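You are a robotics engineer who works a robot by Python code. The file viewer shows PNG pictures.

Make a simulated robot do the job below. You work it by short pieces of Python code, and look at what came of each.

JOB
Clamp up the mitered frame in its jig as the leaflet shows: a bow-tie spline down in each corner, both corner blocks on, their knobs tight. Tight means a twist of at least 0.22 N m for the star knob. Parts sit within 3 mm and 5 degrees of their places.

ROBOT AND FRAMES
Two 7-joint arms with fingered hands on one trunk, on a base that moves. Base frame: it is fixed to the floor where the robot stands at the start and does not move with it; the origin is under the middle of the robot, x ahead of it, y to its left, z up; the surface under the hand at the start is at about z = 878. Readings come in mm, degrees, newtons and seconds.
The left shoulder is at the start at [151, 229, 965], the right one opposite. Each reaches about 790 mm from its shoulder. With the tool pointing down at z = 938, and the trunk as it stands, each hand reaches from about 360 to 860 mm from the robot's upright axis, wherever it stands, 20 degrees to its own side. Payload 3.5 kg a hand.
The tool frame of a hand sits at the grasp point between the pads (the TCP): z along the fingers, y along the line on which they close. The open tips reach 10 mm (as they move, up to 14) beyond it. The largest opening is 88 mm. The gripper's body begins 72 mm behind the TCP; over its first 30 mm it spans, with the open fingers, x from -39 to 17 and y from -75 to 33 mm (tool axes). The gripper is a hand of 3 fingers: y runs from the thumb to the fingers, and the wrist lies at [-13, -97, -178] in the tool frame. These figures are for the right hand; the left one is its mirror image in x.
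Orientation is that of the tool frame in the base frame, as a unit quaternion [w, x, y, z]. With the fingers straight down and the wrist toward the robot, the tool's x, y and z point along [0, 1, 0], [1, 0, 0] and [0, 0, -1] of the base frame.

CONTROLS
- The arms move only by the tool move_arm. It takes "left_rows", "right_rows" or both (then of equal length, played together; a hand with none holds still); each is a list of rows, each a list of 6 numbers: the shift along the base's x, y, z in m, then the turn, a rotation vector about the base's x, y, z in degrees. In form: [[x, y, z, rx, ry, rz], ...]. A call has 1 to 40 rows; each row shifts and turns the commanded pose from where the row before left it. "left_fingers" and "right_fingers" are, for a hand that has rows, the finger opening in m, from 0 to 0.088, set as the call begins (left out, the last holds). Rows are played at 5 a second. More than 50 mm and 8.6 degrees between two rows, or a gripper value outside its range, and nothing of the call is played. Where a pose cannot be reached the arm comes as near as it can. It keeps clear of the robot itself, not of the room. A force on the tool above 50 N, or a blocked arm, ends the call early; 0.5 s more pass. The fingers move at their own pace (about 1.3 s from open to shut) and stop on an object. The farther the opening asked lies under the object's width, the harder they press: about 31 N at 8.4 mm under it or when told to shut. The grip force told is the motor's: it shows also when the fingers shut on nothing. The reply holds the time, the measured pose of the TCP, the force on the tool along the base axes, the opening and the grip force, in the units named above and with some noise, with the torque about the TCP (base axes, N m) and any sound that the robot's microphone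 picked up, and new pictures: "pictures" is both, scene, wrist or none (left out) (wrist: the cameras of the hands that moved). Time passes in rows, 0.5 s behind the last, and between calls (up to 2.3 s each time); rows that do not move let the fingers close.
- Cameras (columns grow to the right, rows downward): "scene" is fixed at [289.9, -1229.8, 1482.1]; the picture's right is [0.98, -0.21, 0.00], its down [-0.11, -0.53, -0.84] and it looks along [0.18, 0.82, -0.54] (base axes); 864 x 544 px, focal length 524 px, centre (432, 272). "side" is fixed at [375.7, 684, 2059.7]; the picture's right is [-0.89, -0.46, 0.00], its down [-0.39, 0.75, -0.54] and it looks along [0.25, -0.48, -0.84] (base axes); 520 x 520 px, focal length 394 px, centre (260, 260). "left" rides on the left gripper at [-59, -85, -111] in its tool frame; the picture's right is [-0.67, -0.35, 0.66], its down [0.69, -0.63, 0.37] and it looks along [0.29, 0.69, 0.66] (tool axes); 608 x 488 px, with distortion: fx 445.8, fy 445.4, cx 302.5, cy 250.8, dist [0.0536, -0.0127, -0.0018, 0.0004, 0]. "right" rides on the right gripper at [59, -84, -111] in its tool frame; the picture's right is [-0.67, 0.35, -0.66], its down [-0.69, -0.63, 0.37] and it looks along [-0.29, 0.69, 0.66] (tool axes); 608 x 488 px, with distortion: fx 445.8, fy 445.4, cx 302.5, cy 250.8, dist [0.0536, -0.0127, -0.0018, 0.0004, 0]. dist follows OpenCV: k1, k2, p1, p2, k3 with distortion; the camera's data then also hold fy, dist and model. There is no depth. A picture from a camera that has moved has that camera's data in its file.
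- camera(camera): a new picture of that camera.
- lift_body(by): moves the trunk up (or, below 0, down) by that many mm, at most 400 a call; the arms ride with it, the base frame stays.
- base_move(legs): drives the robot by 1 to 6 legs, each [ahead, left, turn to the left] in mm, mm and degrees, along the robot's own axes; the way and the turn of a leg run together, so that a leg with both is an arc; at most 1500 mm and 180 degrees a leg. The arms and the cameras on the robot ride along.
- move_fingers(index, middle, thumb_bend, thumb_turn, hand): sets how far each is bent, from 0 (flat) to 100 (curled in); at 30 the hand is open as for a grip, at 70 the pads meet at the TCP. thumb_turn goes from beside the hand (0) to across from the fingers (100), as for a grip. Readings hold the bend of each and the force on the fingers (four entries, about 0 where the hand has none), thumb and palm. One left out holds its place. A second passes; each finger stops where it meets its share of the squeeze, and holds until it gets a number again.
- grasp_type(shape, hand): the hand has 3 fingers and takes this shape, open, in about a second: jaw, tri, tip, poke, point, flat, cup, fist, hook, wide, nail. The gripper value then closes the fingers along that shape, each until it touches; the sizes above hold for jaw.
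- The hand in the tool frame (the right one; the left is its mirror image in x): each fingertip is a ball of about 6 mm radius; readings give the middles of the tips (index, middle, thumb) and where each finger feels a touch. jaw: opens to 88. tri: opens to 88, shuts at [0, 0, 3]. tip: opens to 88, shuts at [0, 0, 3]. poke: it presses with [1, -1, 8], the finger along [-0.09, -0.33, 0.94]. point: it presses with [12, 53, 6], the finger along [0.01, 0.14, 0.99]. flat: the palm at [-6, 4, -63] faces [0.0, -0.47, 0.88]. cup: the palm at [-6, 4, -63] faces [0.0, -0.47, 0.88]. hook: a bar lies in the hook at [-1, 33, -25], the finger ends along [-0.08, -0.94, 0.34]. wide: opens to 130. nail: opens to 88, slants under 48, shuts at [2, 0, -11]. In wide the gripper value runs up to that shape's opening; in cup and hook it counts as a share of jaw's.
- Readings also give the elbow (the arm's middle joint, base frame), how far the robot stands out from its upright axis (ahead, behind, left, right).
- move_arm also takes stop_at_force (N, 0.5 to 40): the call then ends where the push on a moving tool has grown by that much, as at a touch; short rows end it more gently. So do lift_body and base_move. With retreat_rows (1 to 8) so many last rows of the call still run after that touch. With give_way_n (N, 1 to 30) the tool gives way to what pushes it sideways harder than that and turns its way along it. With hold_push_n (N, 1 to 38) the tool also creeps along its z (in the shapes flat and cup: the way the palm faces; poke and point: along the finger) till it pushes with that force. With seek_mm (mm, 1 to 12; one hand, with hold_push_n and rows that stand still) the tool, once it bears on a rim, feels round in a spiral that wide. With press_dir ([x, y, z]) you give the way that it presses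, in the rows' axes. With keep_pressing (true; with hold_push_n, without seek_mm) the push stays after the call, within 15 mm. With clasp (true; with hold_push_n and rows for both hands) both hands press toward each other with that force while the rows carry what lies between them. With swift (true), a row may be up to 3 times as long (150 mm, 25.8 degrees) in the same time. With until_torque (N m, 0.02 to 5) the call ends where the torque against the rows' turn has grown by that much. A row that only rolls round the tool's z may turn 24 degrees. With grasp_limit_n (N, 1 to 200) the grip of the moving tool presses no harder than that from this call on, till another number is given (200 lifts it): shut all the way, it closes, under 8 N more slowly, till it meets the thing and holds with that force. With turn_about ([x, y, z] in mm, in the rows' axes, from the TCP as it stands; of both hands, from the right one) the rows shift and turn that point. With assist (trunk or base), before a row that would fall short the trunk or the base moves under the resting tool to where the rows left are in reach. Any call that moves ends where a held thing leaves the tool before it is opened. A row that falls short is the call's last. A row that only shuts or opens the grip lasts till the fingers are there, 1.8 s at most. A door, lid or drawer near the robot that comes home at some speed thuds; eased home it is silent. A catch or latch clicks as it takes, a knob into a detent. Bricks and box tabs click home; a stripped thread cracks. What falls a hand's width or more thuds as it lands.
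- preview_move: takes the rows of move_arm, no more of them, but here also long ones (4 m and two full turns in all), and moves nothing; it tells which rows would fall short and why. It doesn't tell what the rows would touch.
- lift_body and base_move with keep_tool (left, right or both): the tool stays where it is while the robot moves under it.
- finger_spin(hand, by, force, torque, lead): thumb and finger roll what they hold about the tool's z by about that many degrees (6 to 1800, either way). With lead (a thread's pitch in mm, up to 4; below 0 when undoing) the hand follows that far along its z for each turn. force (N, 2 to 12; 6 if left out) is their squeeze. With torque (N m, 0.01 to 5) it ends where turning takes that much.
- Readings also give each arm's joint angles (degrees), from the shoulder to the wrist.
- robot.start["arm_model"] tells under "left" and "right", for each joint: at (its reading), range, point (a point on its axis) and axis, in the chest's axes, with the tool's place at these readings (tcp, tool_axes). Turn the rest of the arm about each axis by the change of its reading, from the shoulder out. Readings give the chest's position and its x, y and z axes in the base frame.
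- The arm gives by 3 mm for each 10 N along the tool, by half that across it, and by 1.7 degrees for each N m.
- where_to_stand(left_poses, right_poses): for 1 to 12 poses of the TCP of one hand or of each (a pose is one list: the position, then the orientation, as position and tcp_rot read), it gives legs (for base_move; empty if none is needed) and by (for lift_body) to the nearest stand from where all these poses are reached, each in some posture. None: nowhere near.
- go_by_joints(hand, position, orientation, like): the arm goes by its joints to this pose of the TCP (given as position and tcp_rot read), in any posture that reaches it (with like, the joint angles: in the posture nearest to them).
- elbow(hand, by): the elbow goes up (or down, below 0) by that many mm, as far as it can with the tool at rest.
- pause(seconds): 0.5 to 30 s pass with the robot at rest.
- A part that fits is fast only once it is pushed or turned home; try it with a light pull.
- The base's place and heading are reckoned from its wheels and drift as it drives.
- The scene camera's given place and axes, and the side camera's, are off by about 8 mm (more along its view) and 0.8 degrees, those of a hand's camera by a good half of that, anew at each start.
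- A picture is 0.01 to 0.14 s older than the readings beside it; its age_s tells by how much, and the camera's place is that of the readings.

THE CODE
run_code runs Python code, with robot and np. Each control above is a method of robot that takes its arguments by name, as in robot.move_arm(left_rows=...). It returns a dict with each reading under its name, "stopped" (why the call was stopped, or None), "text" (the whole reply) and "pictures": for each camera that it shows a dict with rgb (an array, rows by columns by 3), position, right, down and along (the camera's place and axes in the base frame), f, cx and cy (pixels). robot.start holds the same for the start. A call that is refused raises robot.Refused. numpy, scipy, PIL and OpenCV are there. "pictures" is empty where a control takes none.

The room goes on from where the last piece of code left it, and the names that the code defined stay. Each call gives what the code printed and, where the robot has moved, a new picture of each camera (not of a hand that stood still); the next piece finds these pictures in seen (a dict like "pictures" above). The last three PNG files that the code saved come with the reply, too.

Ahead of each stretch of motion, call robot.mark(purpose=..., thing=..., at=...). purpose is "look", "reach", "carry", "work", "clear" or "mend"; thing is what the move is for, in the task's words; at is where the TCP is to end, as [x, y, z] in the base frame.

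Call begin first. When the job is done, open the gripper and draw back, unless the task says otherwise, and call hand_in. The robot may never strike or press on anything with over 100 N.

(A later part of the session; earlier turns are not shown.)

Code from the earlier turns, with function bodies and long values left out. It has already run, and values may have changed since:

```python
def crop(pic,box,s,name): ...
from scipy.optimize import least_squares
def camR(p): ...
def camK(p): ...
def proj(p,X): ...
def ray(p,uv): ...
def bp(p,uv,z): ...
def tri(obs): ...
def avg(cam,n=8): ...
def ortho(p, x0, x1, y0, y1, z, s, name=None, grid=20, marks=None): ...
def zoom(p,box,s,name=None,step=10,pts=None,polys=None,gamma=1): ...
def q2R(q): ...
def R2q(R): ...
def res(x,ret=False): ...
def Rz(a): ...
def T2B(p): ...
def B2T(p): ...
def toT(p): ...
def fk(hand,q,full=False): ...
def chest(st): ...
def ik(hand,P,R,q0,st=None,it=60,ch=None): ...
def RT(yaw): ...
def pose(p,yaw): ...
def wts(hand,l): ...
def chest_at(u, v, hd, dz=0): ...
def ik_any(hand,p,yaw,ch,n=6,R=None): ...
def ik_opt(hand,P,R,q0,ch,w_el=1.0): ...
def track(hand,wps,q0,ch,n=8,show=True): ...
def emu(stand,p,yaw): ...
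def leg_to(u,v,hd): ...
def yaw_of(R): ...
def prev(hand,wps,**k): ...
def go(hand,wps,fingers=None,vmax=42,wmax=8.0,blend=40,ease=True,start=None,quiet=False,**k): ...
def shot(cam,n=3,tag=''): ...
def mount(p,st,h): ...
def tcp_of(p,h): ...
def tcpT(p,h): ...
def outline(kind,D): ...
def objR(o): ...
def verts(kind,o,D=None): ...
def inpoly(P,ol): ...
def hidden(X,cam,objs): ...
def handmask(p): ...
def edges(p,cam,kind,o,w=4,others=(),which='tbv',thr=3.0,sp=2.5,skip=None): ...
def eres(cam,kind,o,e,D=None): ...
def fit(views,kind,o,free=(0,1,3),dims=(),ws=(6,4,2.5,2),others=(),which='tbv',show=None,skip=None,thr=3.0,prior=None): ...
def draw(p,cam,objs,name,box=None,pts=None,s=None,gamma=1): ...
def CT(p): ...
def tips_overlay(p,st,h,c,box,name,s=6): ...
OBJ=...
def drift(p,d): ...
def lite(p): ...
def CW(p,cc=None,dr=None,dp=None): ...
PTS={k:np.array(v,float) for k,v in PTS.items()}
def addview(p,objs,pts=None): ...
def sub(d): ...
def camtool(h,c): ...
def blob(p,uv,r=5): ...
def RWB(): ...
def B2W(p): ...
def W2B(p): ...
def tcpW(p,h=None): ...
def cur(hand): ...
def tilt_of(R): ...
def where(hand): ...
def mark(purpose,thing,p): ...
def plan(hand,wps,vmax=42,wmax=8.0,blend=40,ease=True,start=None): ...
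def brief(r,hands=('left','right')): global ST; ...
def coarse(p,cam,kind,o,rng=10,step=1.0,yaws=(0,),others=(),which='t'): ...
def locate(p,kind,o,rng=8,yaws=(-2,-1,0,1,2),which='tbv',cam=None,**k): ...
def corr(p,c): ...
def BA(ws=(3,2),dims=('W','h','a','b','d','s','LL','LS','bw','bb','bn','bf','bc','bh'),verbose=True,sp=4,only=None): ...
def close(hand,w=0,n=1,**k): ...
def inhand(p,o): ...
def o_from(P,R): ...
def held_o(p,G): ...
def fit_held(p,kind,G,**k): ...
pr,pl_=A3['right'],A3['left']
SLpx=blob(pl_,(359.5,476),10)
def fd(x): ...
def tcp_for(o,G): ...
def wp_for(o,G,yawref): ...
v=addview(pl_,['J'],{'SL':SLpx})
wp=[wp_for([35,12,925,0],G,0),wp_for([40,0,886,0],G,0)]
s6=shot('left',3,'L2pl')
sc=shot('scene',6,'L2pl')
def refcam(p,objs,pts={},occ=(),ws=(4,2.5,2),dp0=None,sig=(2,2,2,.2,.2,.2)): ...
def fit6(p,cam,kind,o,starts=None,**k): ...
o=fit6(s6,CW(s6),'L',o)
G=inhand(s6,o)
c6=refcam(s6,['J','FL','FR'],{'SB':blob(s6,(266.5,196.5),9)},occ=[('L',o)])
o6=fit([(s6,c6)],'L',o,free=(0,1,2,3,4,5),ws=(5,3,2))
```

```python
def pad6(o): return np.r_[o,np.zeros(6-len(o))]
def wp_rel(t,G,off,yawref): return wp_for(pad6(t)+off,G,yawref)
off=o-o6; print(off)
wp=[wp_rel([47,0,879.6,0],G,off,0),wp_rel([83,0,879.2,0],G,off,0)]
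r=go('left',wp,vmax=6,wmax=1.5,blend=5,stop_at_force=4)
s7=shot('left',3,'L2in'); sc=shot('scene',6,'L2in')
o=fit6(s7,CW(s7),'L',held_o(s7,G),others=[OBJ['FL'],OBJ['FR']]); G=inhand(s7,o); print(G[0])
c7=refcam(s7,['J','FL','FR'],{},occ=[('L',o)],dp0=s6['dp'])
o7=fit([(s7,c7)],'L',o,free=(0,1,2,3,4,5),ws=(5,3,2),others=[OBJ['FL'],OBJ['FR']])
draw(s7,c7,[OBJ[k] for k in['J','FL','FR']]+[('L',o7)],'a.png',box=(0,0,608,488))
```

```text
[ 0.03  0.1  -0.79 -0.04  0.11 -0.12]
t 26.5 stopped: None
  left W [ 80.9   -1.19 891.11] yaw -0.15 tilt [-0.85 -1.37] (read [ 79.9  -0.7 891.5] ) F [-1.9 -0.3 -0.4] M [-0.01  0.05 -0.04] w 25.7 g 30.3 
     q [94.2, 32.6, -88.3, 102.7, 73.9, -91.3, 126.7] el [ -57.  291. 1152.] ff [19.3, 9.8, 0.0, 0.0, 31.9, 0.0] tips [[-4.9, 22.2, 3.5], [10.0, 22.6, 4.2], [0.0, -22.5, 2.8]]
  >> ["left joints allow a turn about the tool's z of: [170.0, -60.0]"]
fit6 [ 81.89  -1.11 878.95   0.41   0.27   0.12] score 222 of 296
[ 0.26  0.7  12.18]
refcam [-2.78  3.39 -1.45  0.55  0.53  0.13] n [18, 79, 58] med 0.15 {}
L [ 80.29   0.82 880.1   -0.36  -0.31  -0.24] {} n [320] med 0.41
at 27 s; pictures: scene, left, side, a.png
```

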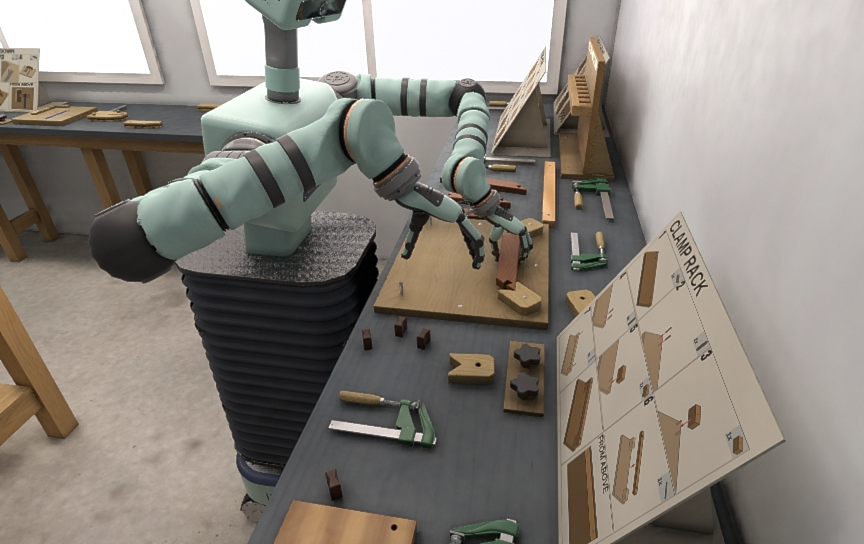

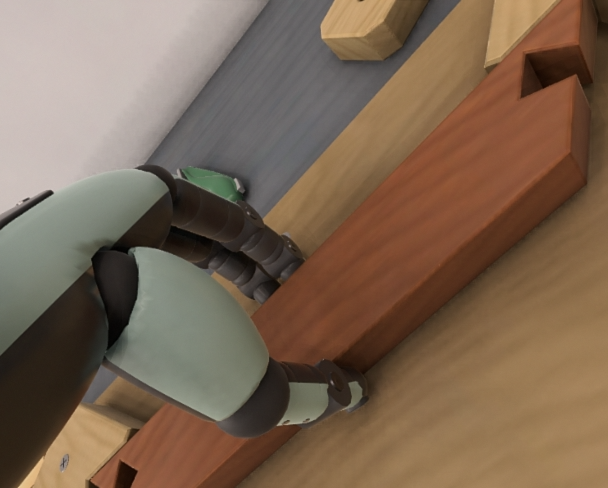

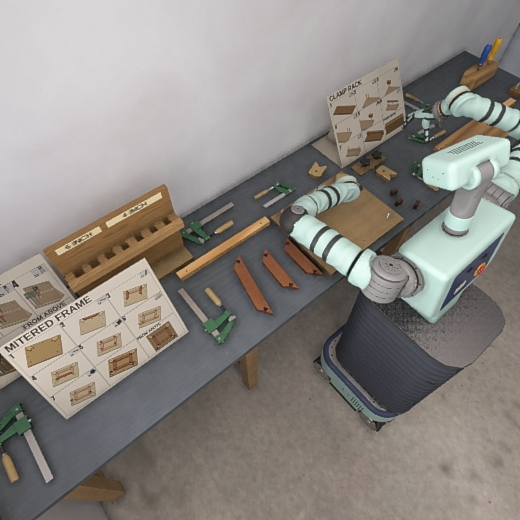

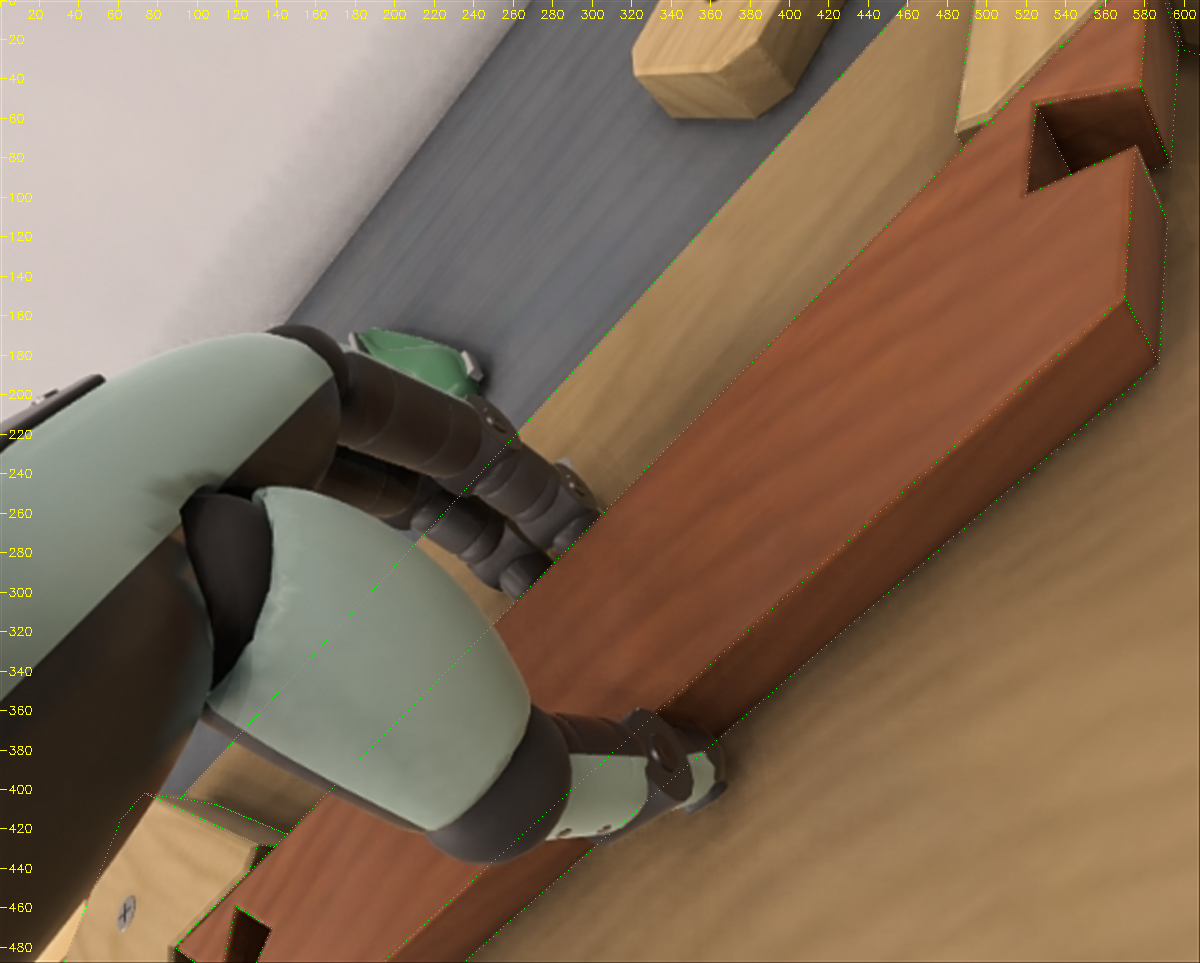

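```python
def nudge(hand,d,n=1,rot=(0,0,0),tail=0,fingers=None,**k):
    M=RWB(); row=[float(a) for a in np.r_[M@np.array(d,float)/1000/n,M@np.array(rot,float)/n]]
    a={hand+'_rows':[row]*n+[[0.]*6]*tail}
    if fingers is not None: a[hand+'_fingers']=fingers/1000
    return brief(robot.move_arm(**a,**k),(hand,))
r=nudge('left',(0,0,-2.0),2,stop_at_force=3)
mark('clear','long frame rail',(80,0,930))
r=close('left',52)
s8=shot('left',3,'L2rel')
c8=refcam(s8,['J','FL','FR'],{'BL':blob(s8,(64,462),9)},occ=[('L',o7)],dp0=s6['dp'])
o8=fit([(s8,c8)],'L',[80,0,878,0],ws=(6,4,2.5,2),others=[OBJ['FL'],OBJ['FR']],show='a.png')
S1=OBJ['S1'][1]
wp=[((78,5,945),0),((0,170,965),-60),((S1[0],S1[1]+3,935),S1[3]),((S1[0],S1[1]+3,900),S1[3])]
rr=prev('left',wp)
```

```text
t 27.2 stopped: None
  left W [ 80.08  -1.54 890.72] yaw -0.10 tilt [-0.9  -1.34] (read [ 79.9  -1.  889.6] ) F [-3.8  0.4  1. ] M [-0.    0.01  0.  ] w 25.7 g 31.1 
     q [94.1, 32.4, -88.3, 102.5, 73.6, -91.2, 126.6] el [ -56.  291. 1145.] ff [19.3, 9.5, 0.0, 0.0, 32.2, 0.0] tips [[-4.9, 22.2, 3.5], [10.1, 20.6, 4.3], [0.0, -24.5, 2.7]]
  >> ["left joints allow a turn about the tool's z of: [170.0, -60.0]"]
t 28.7 stopped: None
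  left W [ 80.57  -1.54 890.57] yaw -0.12 tilt [-0.87 -1.36] (read [ 81.9  -0.7 890. ] ) F [-0.  -0.7  1.5] M [0. 0. 0.] w 54.5 g 0.0 
     q [94.1, 32.4, -88.3, 102.5, 73.6, -91.2, 126.6] el [ -56.  291. 1145.] ff [0.0, 0.0, 0.0, 0.0, 0.7, 0.0] tips [[-4.9, 31.2, 3.4], [8.5, 31.9, 4.3], [-0.2, -33.4, 3.2]]
  >> ["left joints allow a turn about the tool's z of: [170.0, -60.0]"]
refcam [-1.82 -2.78  0.06 -0.82  0.51  0.08] n [18, 73, 60] med 0.23 {'BL': [0.0, -0.2]}
L [ 81.98  -1.78 878.     0.43] {} n [284] med 0.34
15 rows: every row is in reach
left fingertips at the last pose, as now bent (base frame): [[598.0, -88.0, 893.0], [611.0, -94.0, 893.0], [630.0, -30.0, 894.0]]
at 29 s; pictures: scene, left, side, a.png
```

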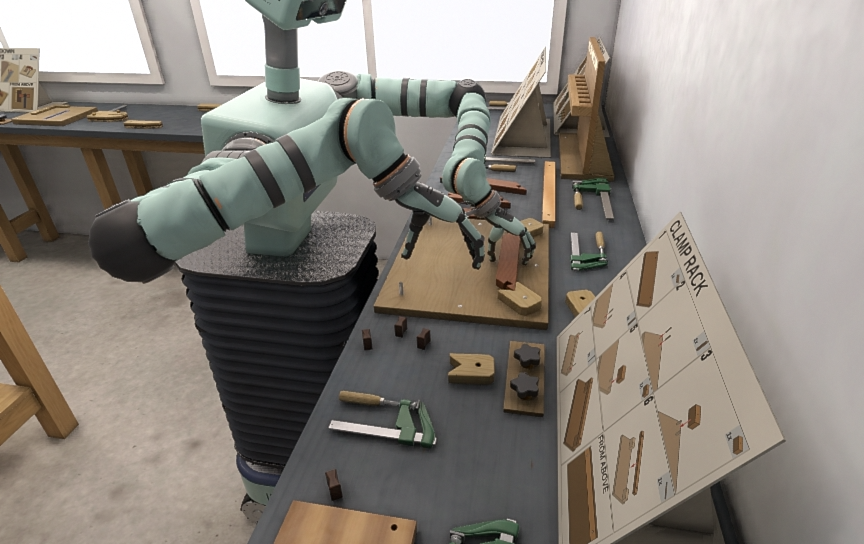

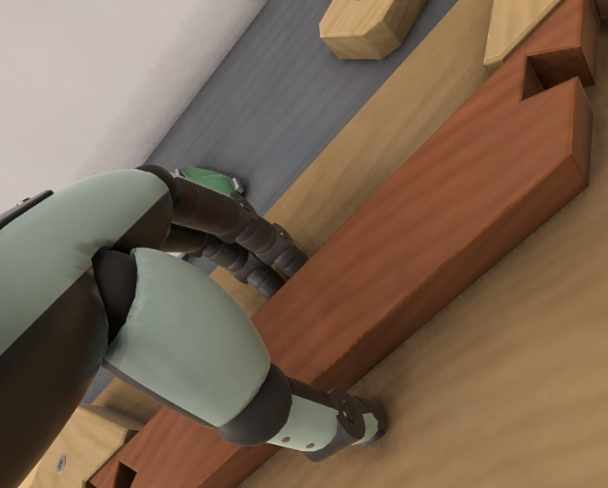

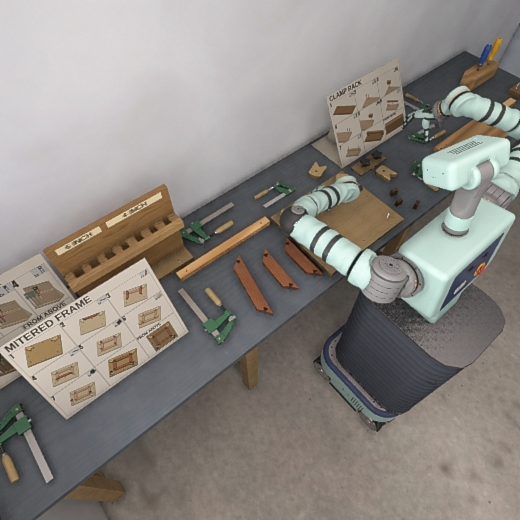

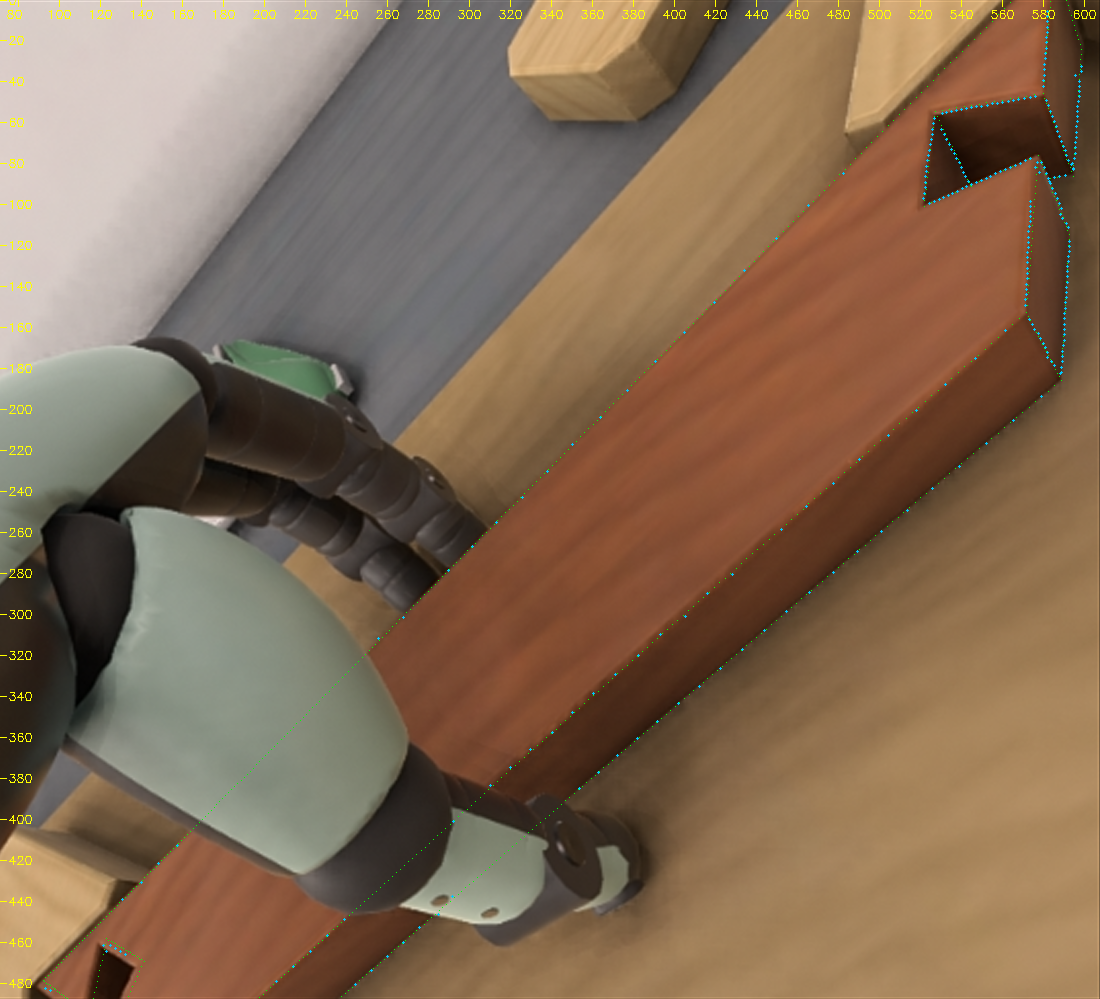

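```python
OBJ['RB']=('L',np.array([80.5,0,878,0.]))
mark('reach','short frame rail',(S1[0],S1[1],874))
wp=[((78,5,945),0),((0,170,965),-60),((S1[0],S1[1]+3,935),S1[3]),((S1[0],S1[1]+3,900),S1[3])]
r=go('left',wp,fingers=50)
s9=shot('left',3,'S1near')
o=locate(s9,'S',S1,rng=5,others=[OBJ['J']]); o2=fit6(s9,CW(s9),'S',pad6(o),others=[OBJ['J']])
oj=locate(s9,'J',OBJ['J'][1],rng=4,yaws=(0,),which='t',prior={3:.1})
draw(s9,CW(s9),[('J',oj),OBJ['FL'],OBJ['RB'],('S',o)],'a.png',box=(0,0,608,488))
```

```text
t 32.8 stopped: None
  left W [-42.9  238.9  898.87] yaw -91.47 tilt [-0.11 -0.18] (read [-43.4 238.8 898.7] ) F [-0.2  0.7 -0.1] M [ 0.01  0.03 -0.02] w 48.9 g 0.0 
     q [68.8, 86.5, -74.2, 119.3, 134.6, -55.3, -46.0] el [-230.  520. 1171.] ff [0.0, 0.0, 0.1, 0.1, 0.0, 0.0] tips [[-5.1, 31.1, 3.4], [9.8, 31.5, 3.2], [0.0, -31.0, 2.7]]
  >> ["left joints allow a turn about the tool's z of: [220.0, -30.0]"]
S [-44.57 230.22 860.   -91.2 ] {} n [326] med 0.37
fit6 [-44.51 230.31 860.47 -91.19  -0.18  -0.27] score 281 of 328
J [  0.    -2.33 860.     0.21] {} n [57] med 0.31
at 33 s; pictures: scene, left, side, a.png
```

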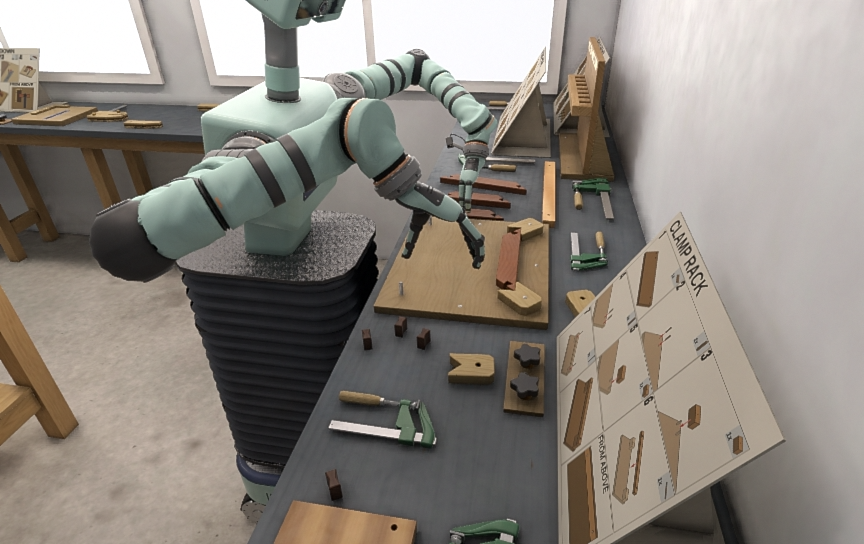

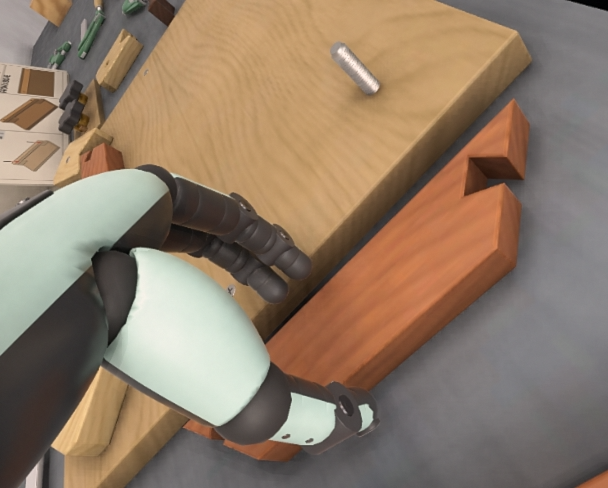

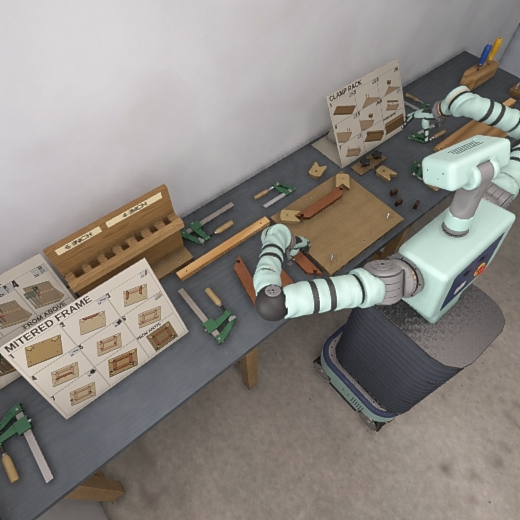

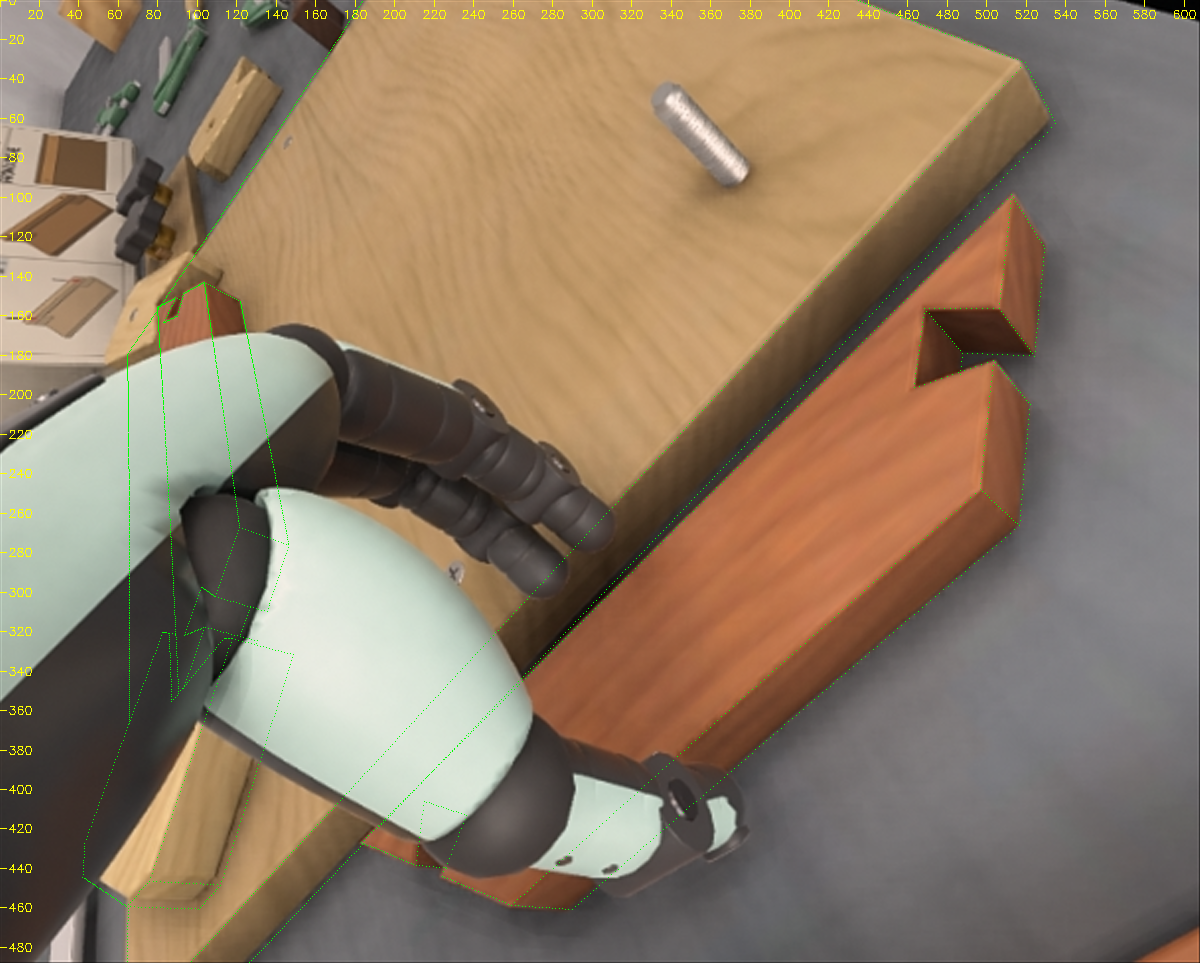

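```python
r=go('left',[((o[0]-.7,235.2,888),o[3]),((o[0]-.7,235.2,874.4),o[3])],vmax=8,blend=4,stop_at_force=6)
if not r['stopped']:
    r=close('left',0)
    s10=shot('left',3,'S1held')
    o=fit6(s10,CW(s10),'S',pad6(o)+[0,2,0,0,0,0],others=[OBJ['J']]); G=inhand(s10,o); print(G[0])
    draw(s10,CW(s10),[('S',o)],'a.png',box=(0,0,608,488))
```

```text
t 34.7 stopped: stopped in row 6 (left hand): the force on the tool changed by as much as was asked; the commanded pose now lies on the row's line, as far along as the tool got
  left W [-45.42 234.84 880.63] yaw -91.57 tilt [ 0.15 -0.03] (read [-45.2 233.9 880.4] ) F [0.2 2.  3.1] M [-0.09 -0.03  0.09] w 48.6 g 0.2 
     q [67.1, 84.5, -75.0, 119.0, 131.1, -53.2, -45.5] el [-228.  516. 1160.] ff [0.0, 3.7, 0.0, 0.0, 0.1, 0.1] tips [[-5.1, 31.1, 3.4], [8.9, 29.8, 2.9], [0.0, -31.0, 2.7]]
  >> ["left joints allow a turn about the tool's z of: [220.0, -30.0]", "stopped in row 6 (left hand): the force on the tool changed by as much as was asked; the commanded pose now lies on the row's line, as far along as the tool got"]
at 35 s; pictures: scene, left, side
```

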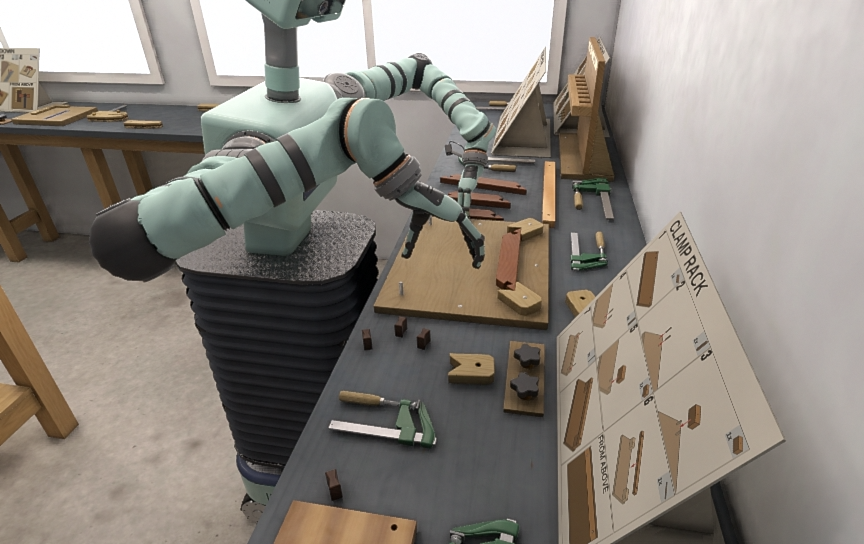

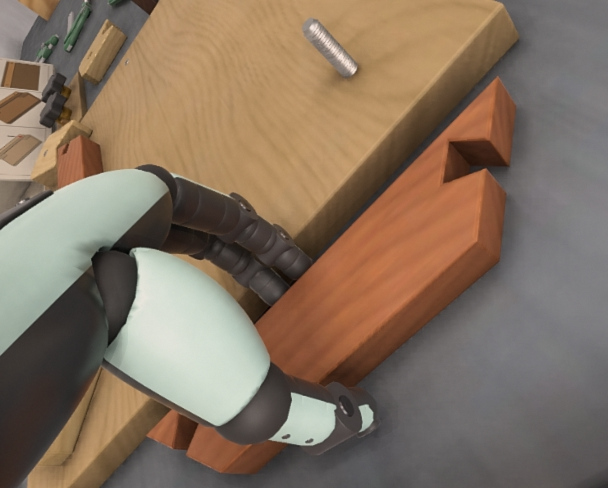

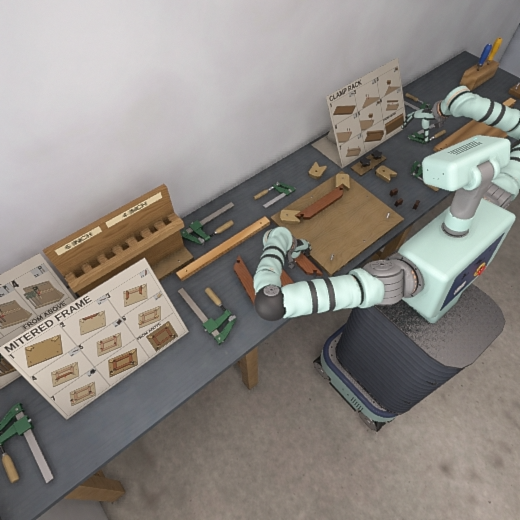

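```python
r=go('left',[((-45.3,239,879),o[3]),((-45.2,243,874.6),o[3])],vmax=4,blend=2,stop_at_force=6)
if not r['stopped']:
    r=close('left',0)
    s10=shot('left',3,'S1held'); P,R=tcpW(s10)
    o=locate(s10,'S',[o[0],P[1]-1,860,o[3]],rng=3,others=[OBJ['J']])
    o=fit6(s10,CW(s10),'S',pad6(o),others=[OBJ['J']]); G=inhand(s10,o); print(G[0])
    draw(s10,CW(s10),[('S',o)],'a.png',box=(0,0,608,488))
```

```text
t 36.2 stopped: stopped in row 5 (left hand): the force on the tool changed by as much as was asked; the commanded pose now lies on the row's line, as far along as the tool got
  left W [-44.63 239.3  878.37] yaw -91.07 tilt [-0.3   0.11] (read [-45.8 238.6 877.3] ) F [ 1.1  0.  -0.8] M [ 0.01  0.02 -0.02] w 50.4 g 0.1 
     q [66.0, 85.1, -74.5, 118.5, 132.2, -52.9, -47.2] el [-229.  523. 1159.] ff [0.0, 0.1, 0.1, 0.0, 0.1, 0.0] tips [[-5.1, 31.1, 3.4], [9.2, 32.5, 3.5], [-0.3, -31.9, 3.0]]
  >> ["left joints allow a turn about the tool's z of: [220.0, -30.0]", "stopped in row 5 (left hand): the force on the tool changed by as much as was asked; the commanded pose now lies on the row's line, as far along as the tool got"]
at 36 s; pictures: scene, left, side
```

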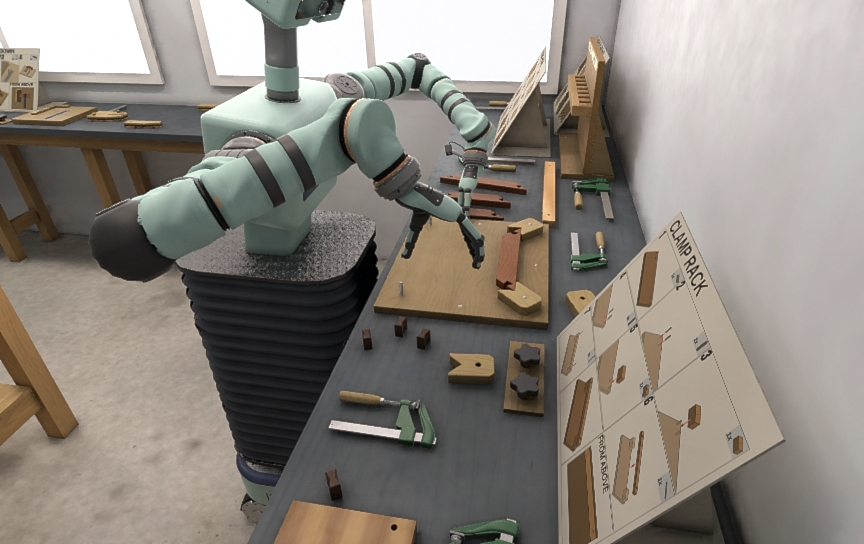

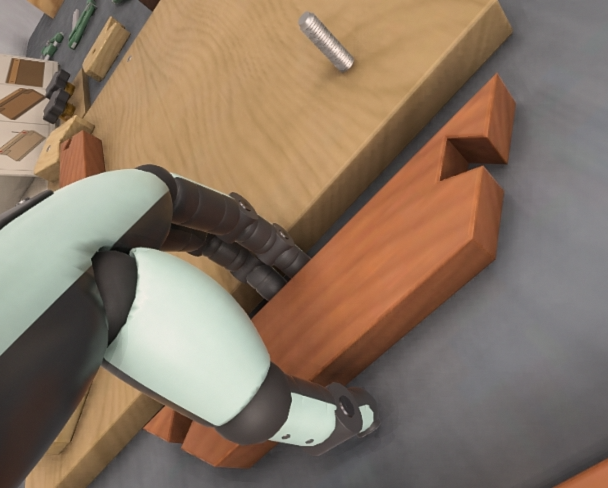

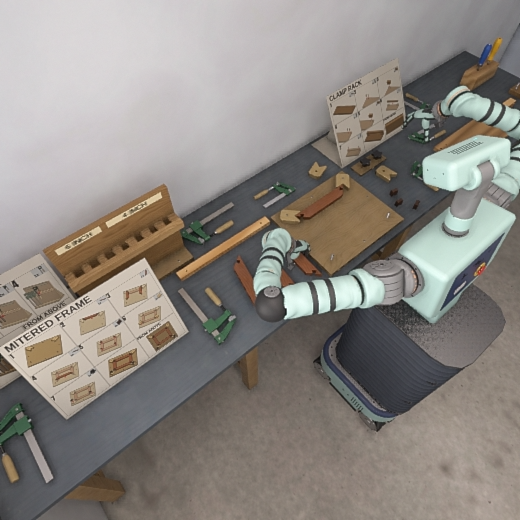

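```python
r=nudge('left',(0,4,-3.6),3)
r=close('left',0)
s10=shot('left',3,'S1held'); P,R=tcpW(s10)
o=locate(s10,'S',[o[0],P[1]-1,860,o[3]],rng=3,others=[OBJ['J']])
o=fit6(s10,CW(s10),'S',pad6(o),others=[OBJ['J']]); G=inhand(s10,o); print(G[0])
draw(s10,CW(s10),[('S',o)],'a.png',box=(0,0,608,488))
```

```text
t 37.7 stopped: None
  left W [-44.88 243.44 873.84] yaw -91.15 tilt [-0.07  0.01] (read [-46.2 241.2 873.1] ) F [ 0.3 -0.1 -0. ] M [ 0.01 -0.01  0.04] w 50.2 g 0.1 
     q [65.3, 85.3, -74.6, 118.4, 131.9, -52.6, -47.9] el [-235.  520. 1158.] ff [0.2, 0.2, 0.1, 0.0, 0.1, 0.0] tips [[-5.1, 31.1, 3.4], [9.0, 31.4, 2.6], [-0.3, -31.9, 3.0]]
  >> ["left joints allow a turn about the tool's z of: [220.0, -30.0]"]
t 39.2 stopped: None
  left W [-44.95 243.55 873.62] yaw -91.15 tilt [-0.06  0.02] (read [-46.3 241.4 872.9] ) F [-0.8  0.1 -0.4] M [-0.01  0.02 -0.04] w 30.3 g 30.4 
     q [65.2, 85.3, -74.6, 118.4, 131.9, -52.6, -47.9] el [-235.  520. 1158.] ff [18.7, 11.1, 0.1, 0.0, 29.9, 0.1] tips [[-5.9, 22.6, 2.5], [9.0, 23.3, 3.5], [0.4, -23.3, 3.3]]
  >> ["left joints allow a turn about the tool's z of: [220.0, -30.0]"]
S [-43.31 242.29 860.   -92.54] {} n [394] med 0.44
fit6 [-43.29 242.18 860.19 -92.45  -0.16  -0.36] score 316 of 393
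[ 1.7   1.32 13.43]
at 39 s; pictures: scene, left, side, a.png
```

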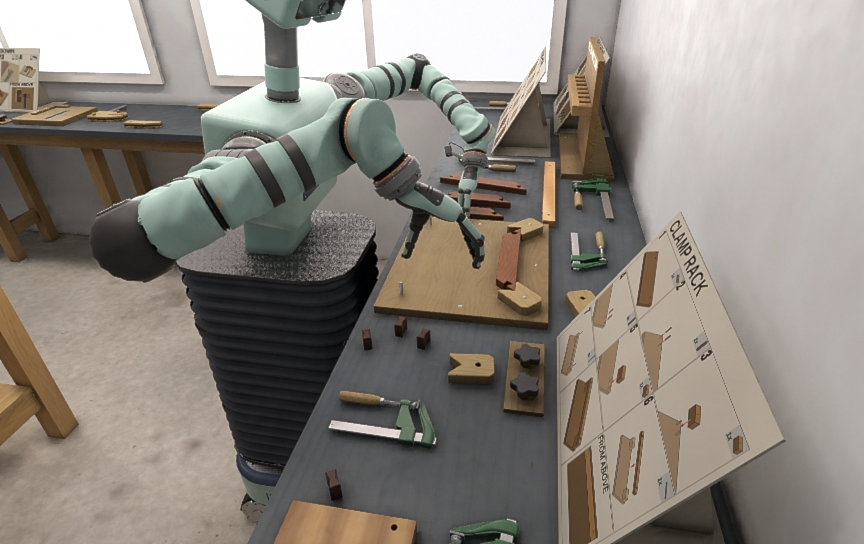

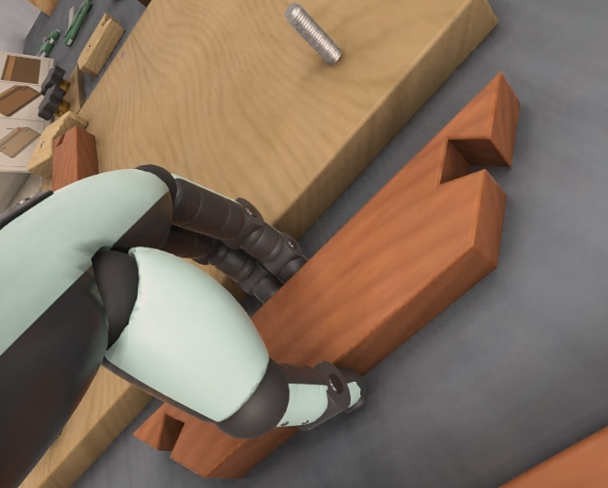

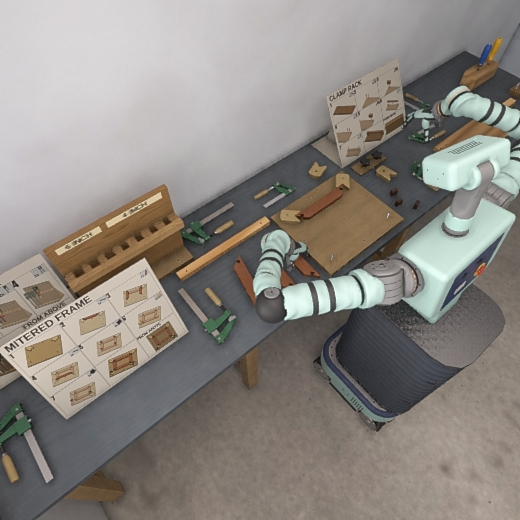

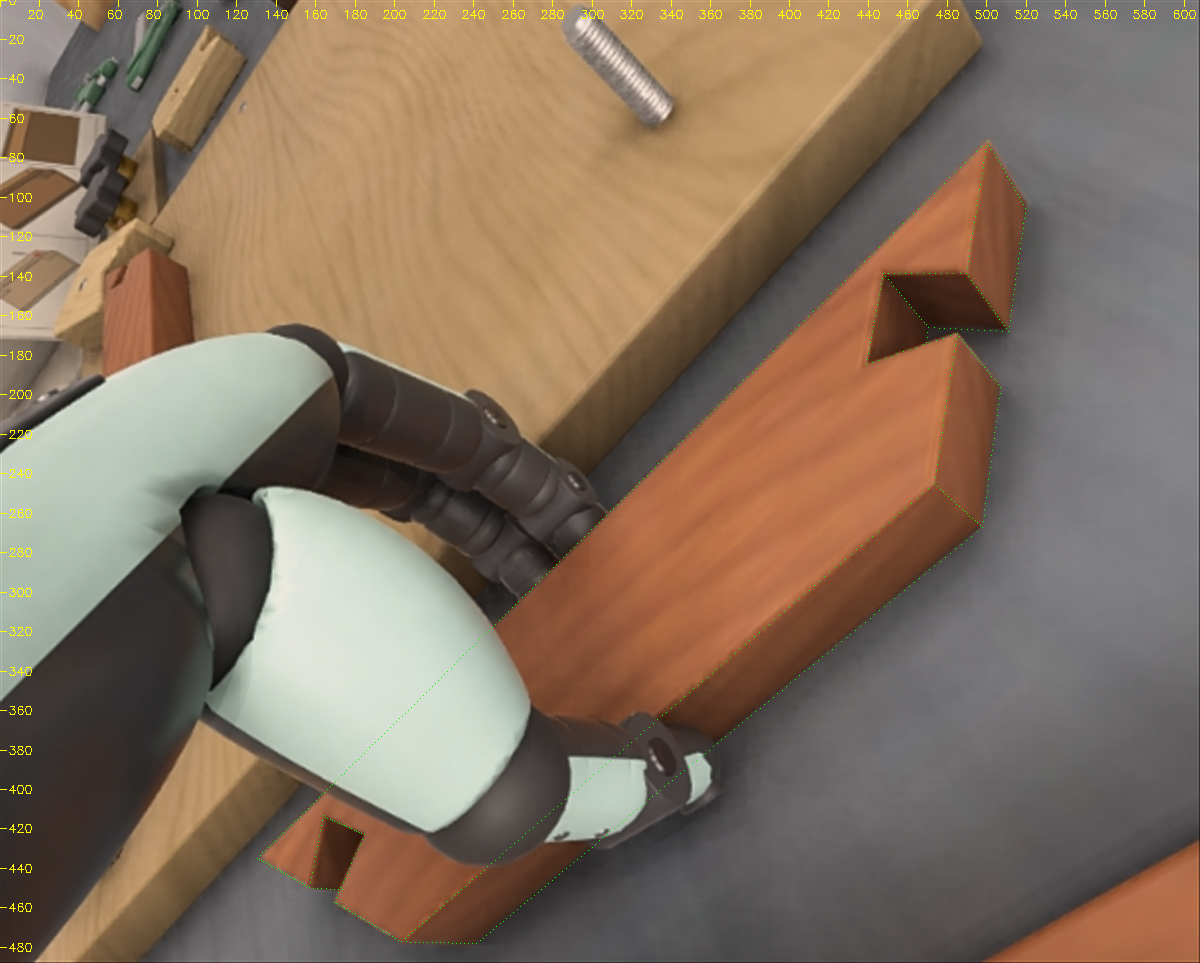

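```python
mark('carry','short frame rail',(0,-110,891))
wp=[wp_for([-43,244,945,-92],G,-90),wp_for([-20,-85,940,-90],G,-90),wp_for([-14,-104,886,-90],G,-90)]
rr=prev('left',wp+[wp_for([0,-110,878,-90],G,-90)])
if 'every row' in rr['text']:
    r=go('left',wp,vmax=36,blend=35)
    s11=shot('left',3,'S1pl'); sc=shot('scene',6,'S1pl'); sr=shot('right',3,'S1pl')
    o=fit6(s11,CW(s11),'S',held_o(s11,G)); G=inhand(s11,o); print(G[0])
    draw(s11,CW(s11),[OBJ[k] for k in['J','RB','FR','B1']]+[('S',o)],'a.png',box=(0,0,608,488))
    draw(sc,CW(sc),[OBJ[k] for k in['RB','FR']]+[('S',o)],'b.png')
```

```text
14 rows: every row is in reach
left fingertips at the last pose, as now bent (base frame): [[501.0, -415.0, 887.0], [515.0, -420.0, 887.0], [524.0, -374.0, 888.0]]
t 42.6 stopped: None
  left W [ -17.73 -104.3   899.12] yaw -88.69 tilt [0.46 0.5 ] (read [ -17.7 -105.   899.8] ) F [ 1.4  0.1 -0.9] M [ 0.   -0.03  0.03] w 28.8 g 30.9 
     q [93.1, 28.3, -83.5, 96.2, 101.7, -49.2, 9.6] el [ -56.  270. 1139.] ff [18.8, 10.5, 0.0, 0.0, 29.3, 0.0] tips [[-6.3, 22.9, 2.2], [9.0, 23.3, 3.5], [0.4, -23.3, 3.3]]
  >> ["left joints allow a turn about the tool's z of: [110.0, -120.0]"]
fit6 [ -15.74 -105.48  885.65  -89.23    0.2    -0.47] score 298 of 383
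[ 2.07  1.33 13.44]
at 43 s; pictures: scene, left, side, a.png, b.png
```

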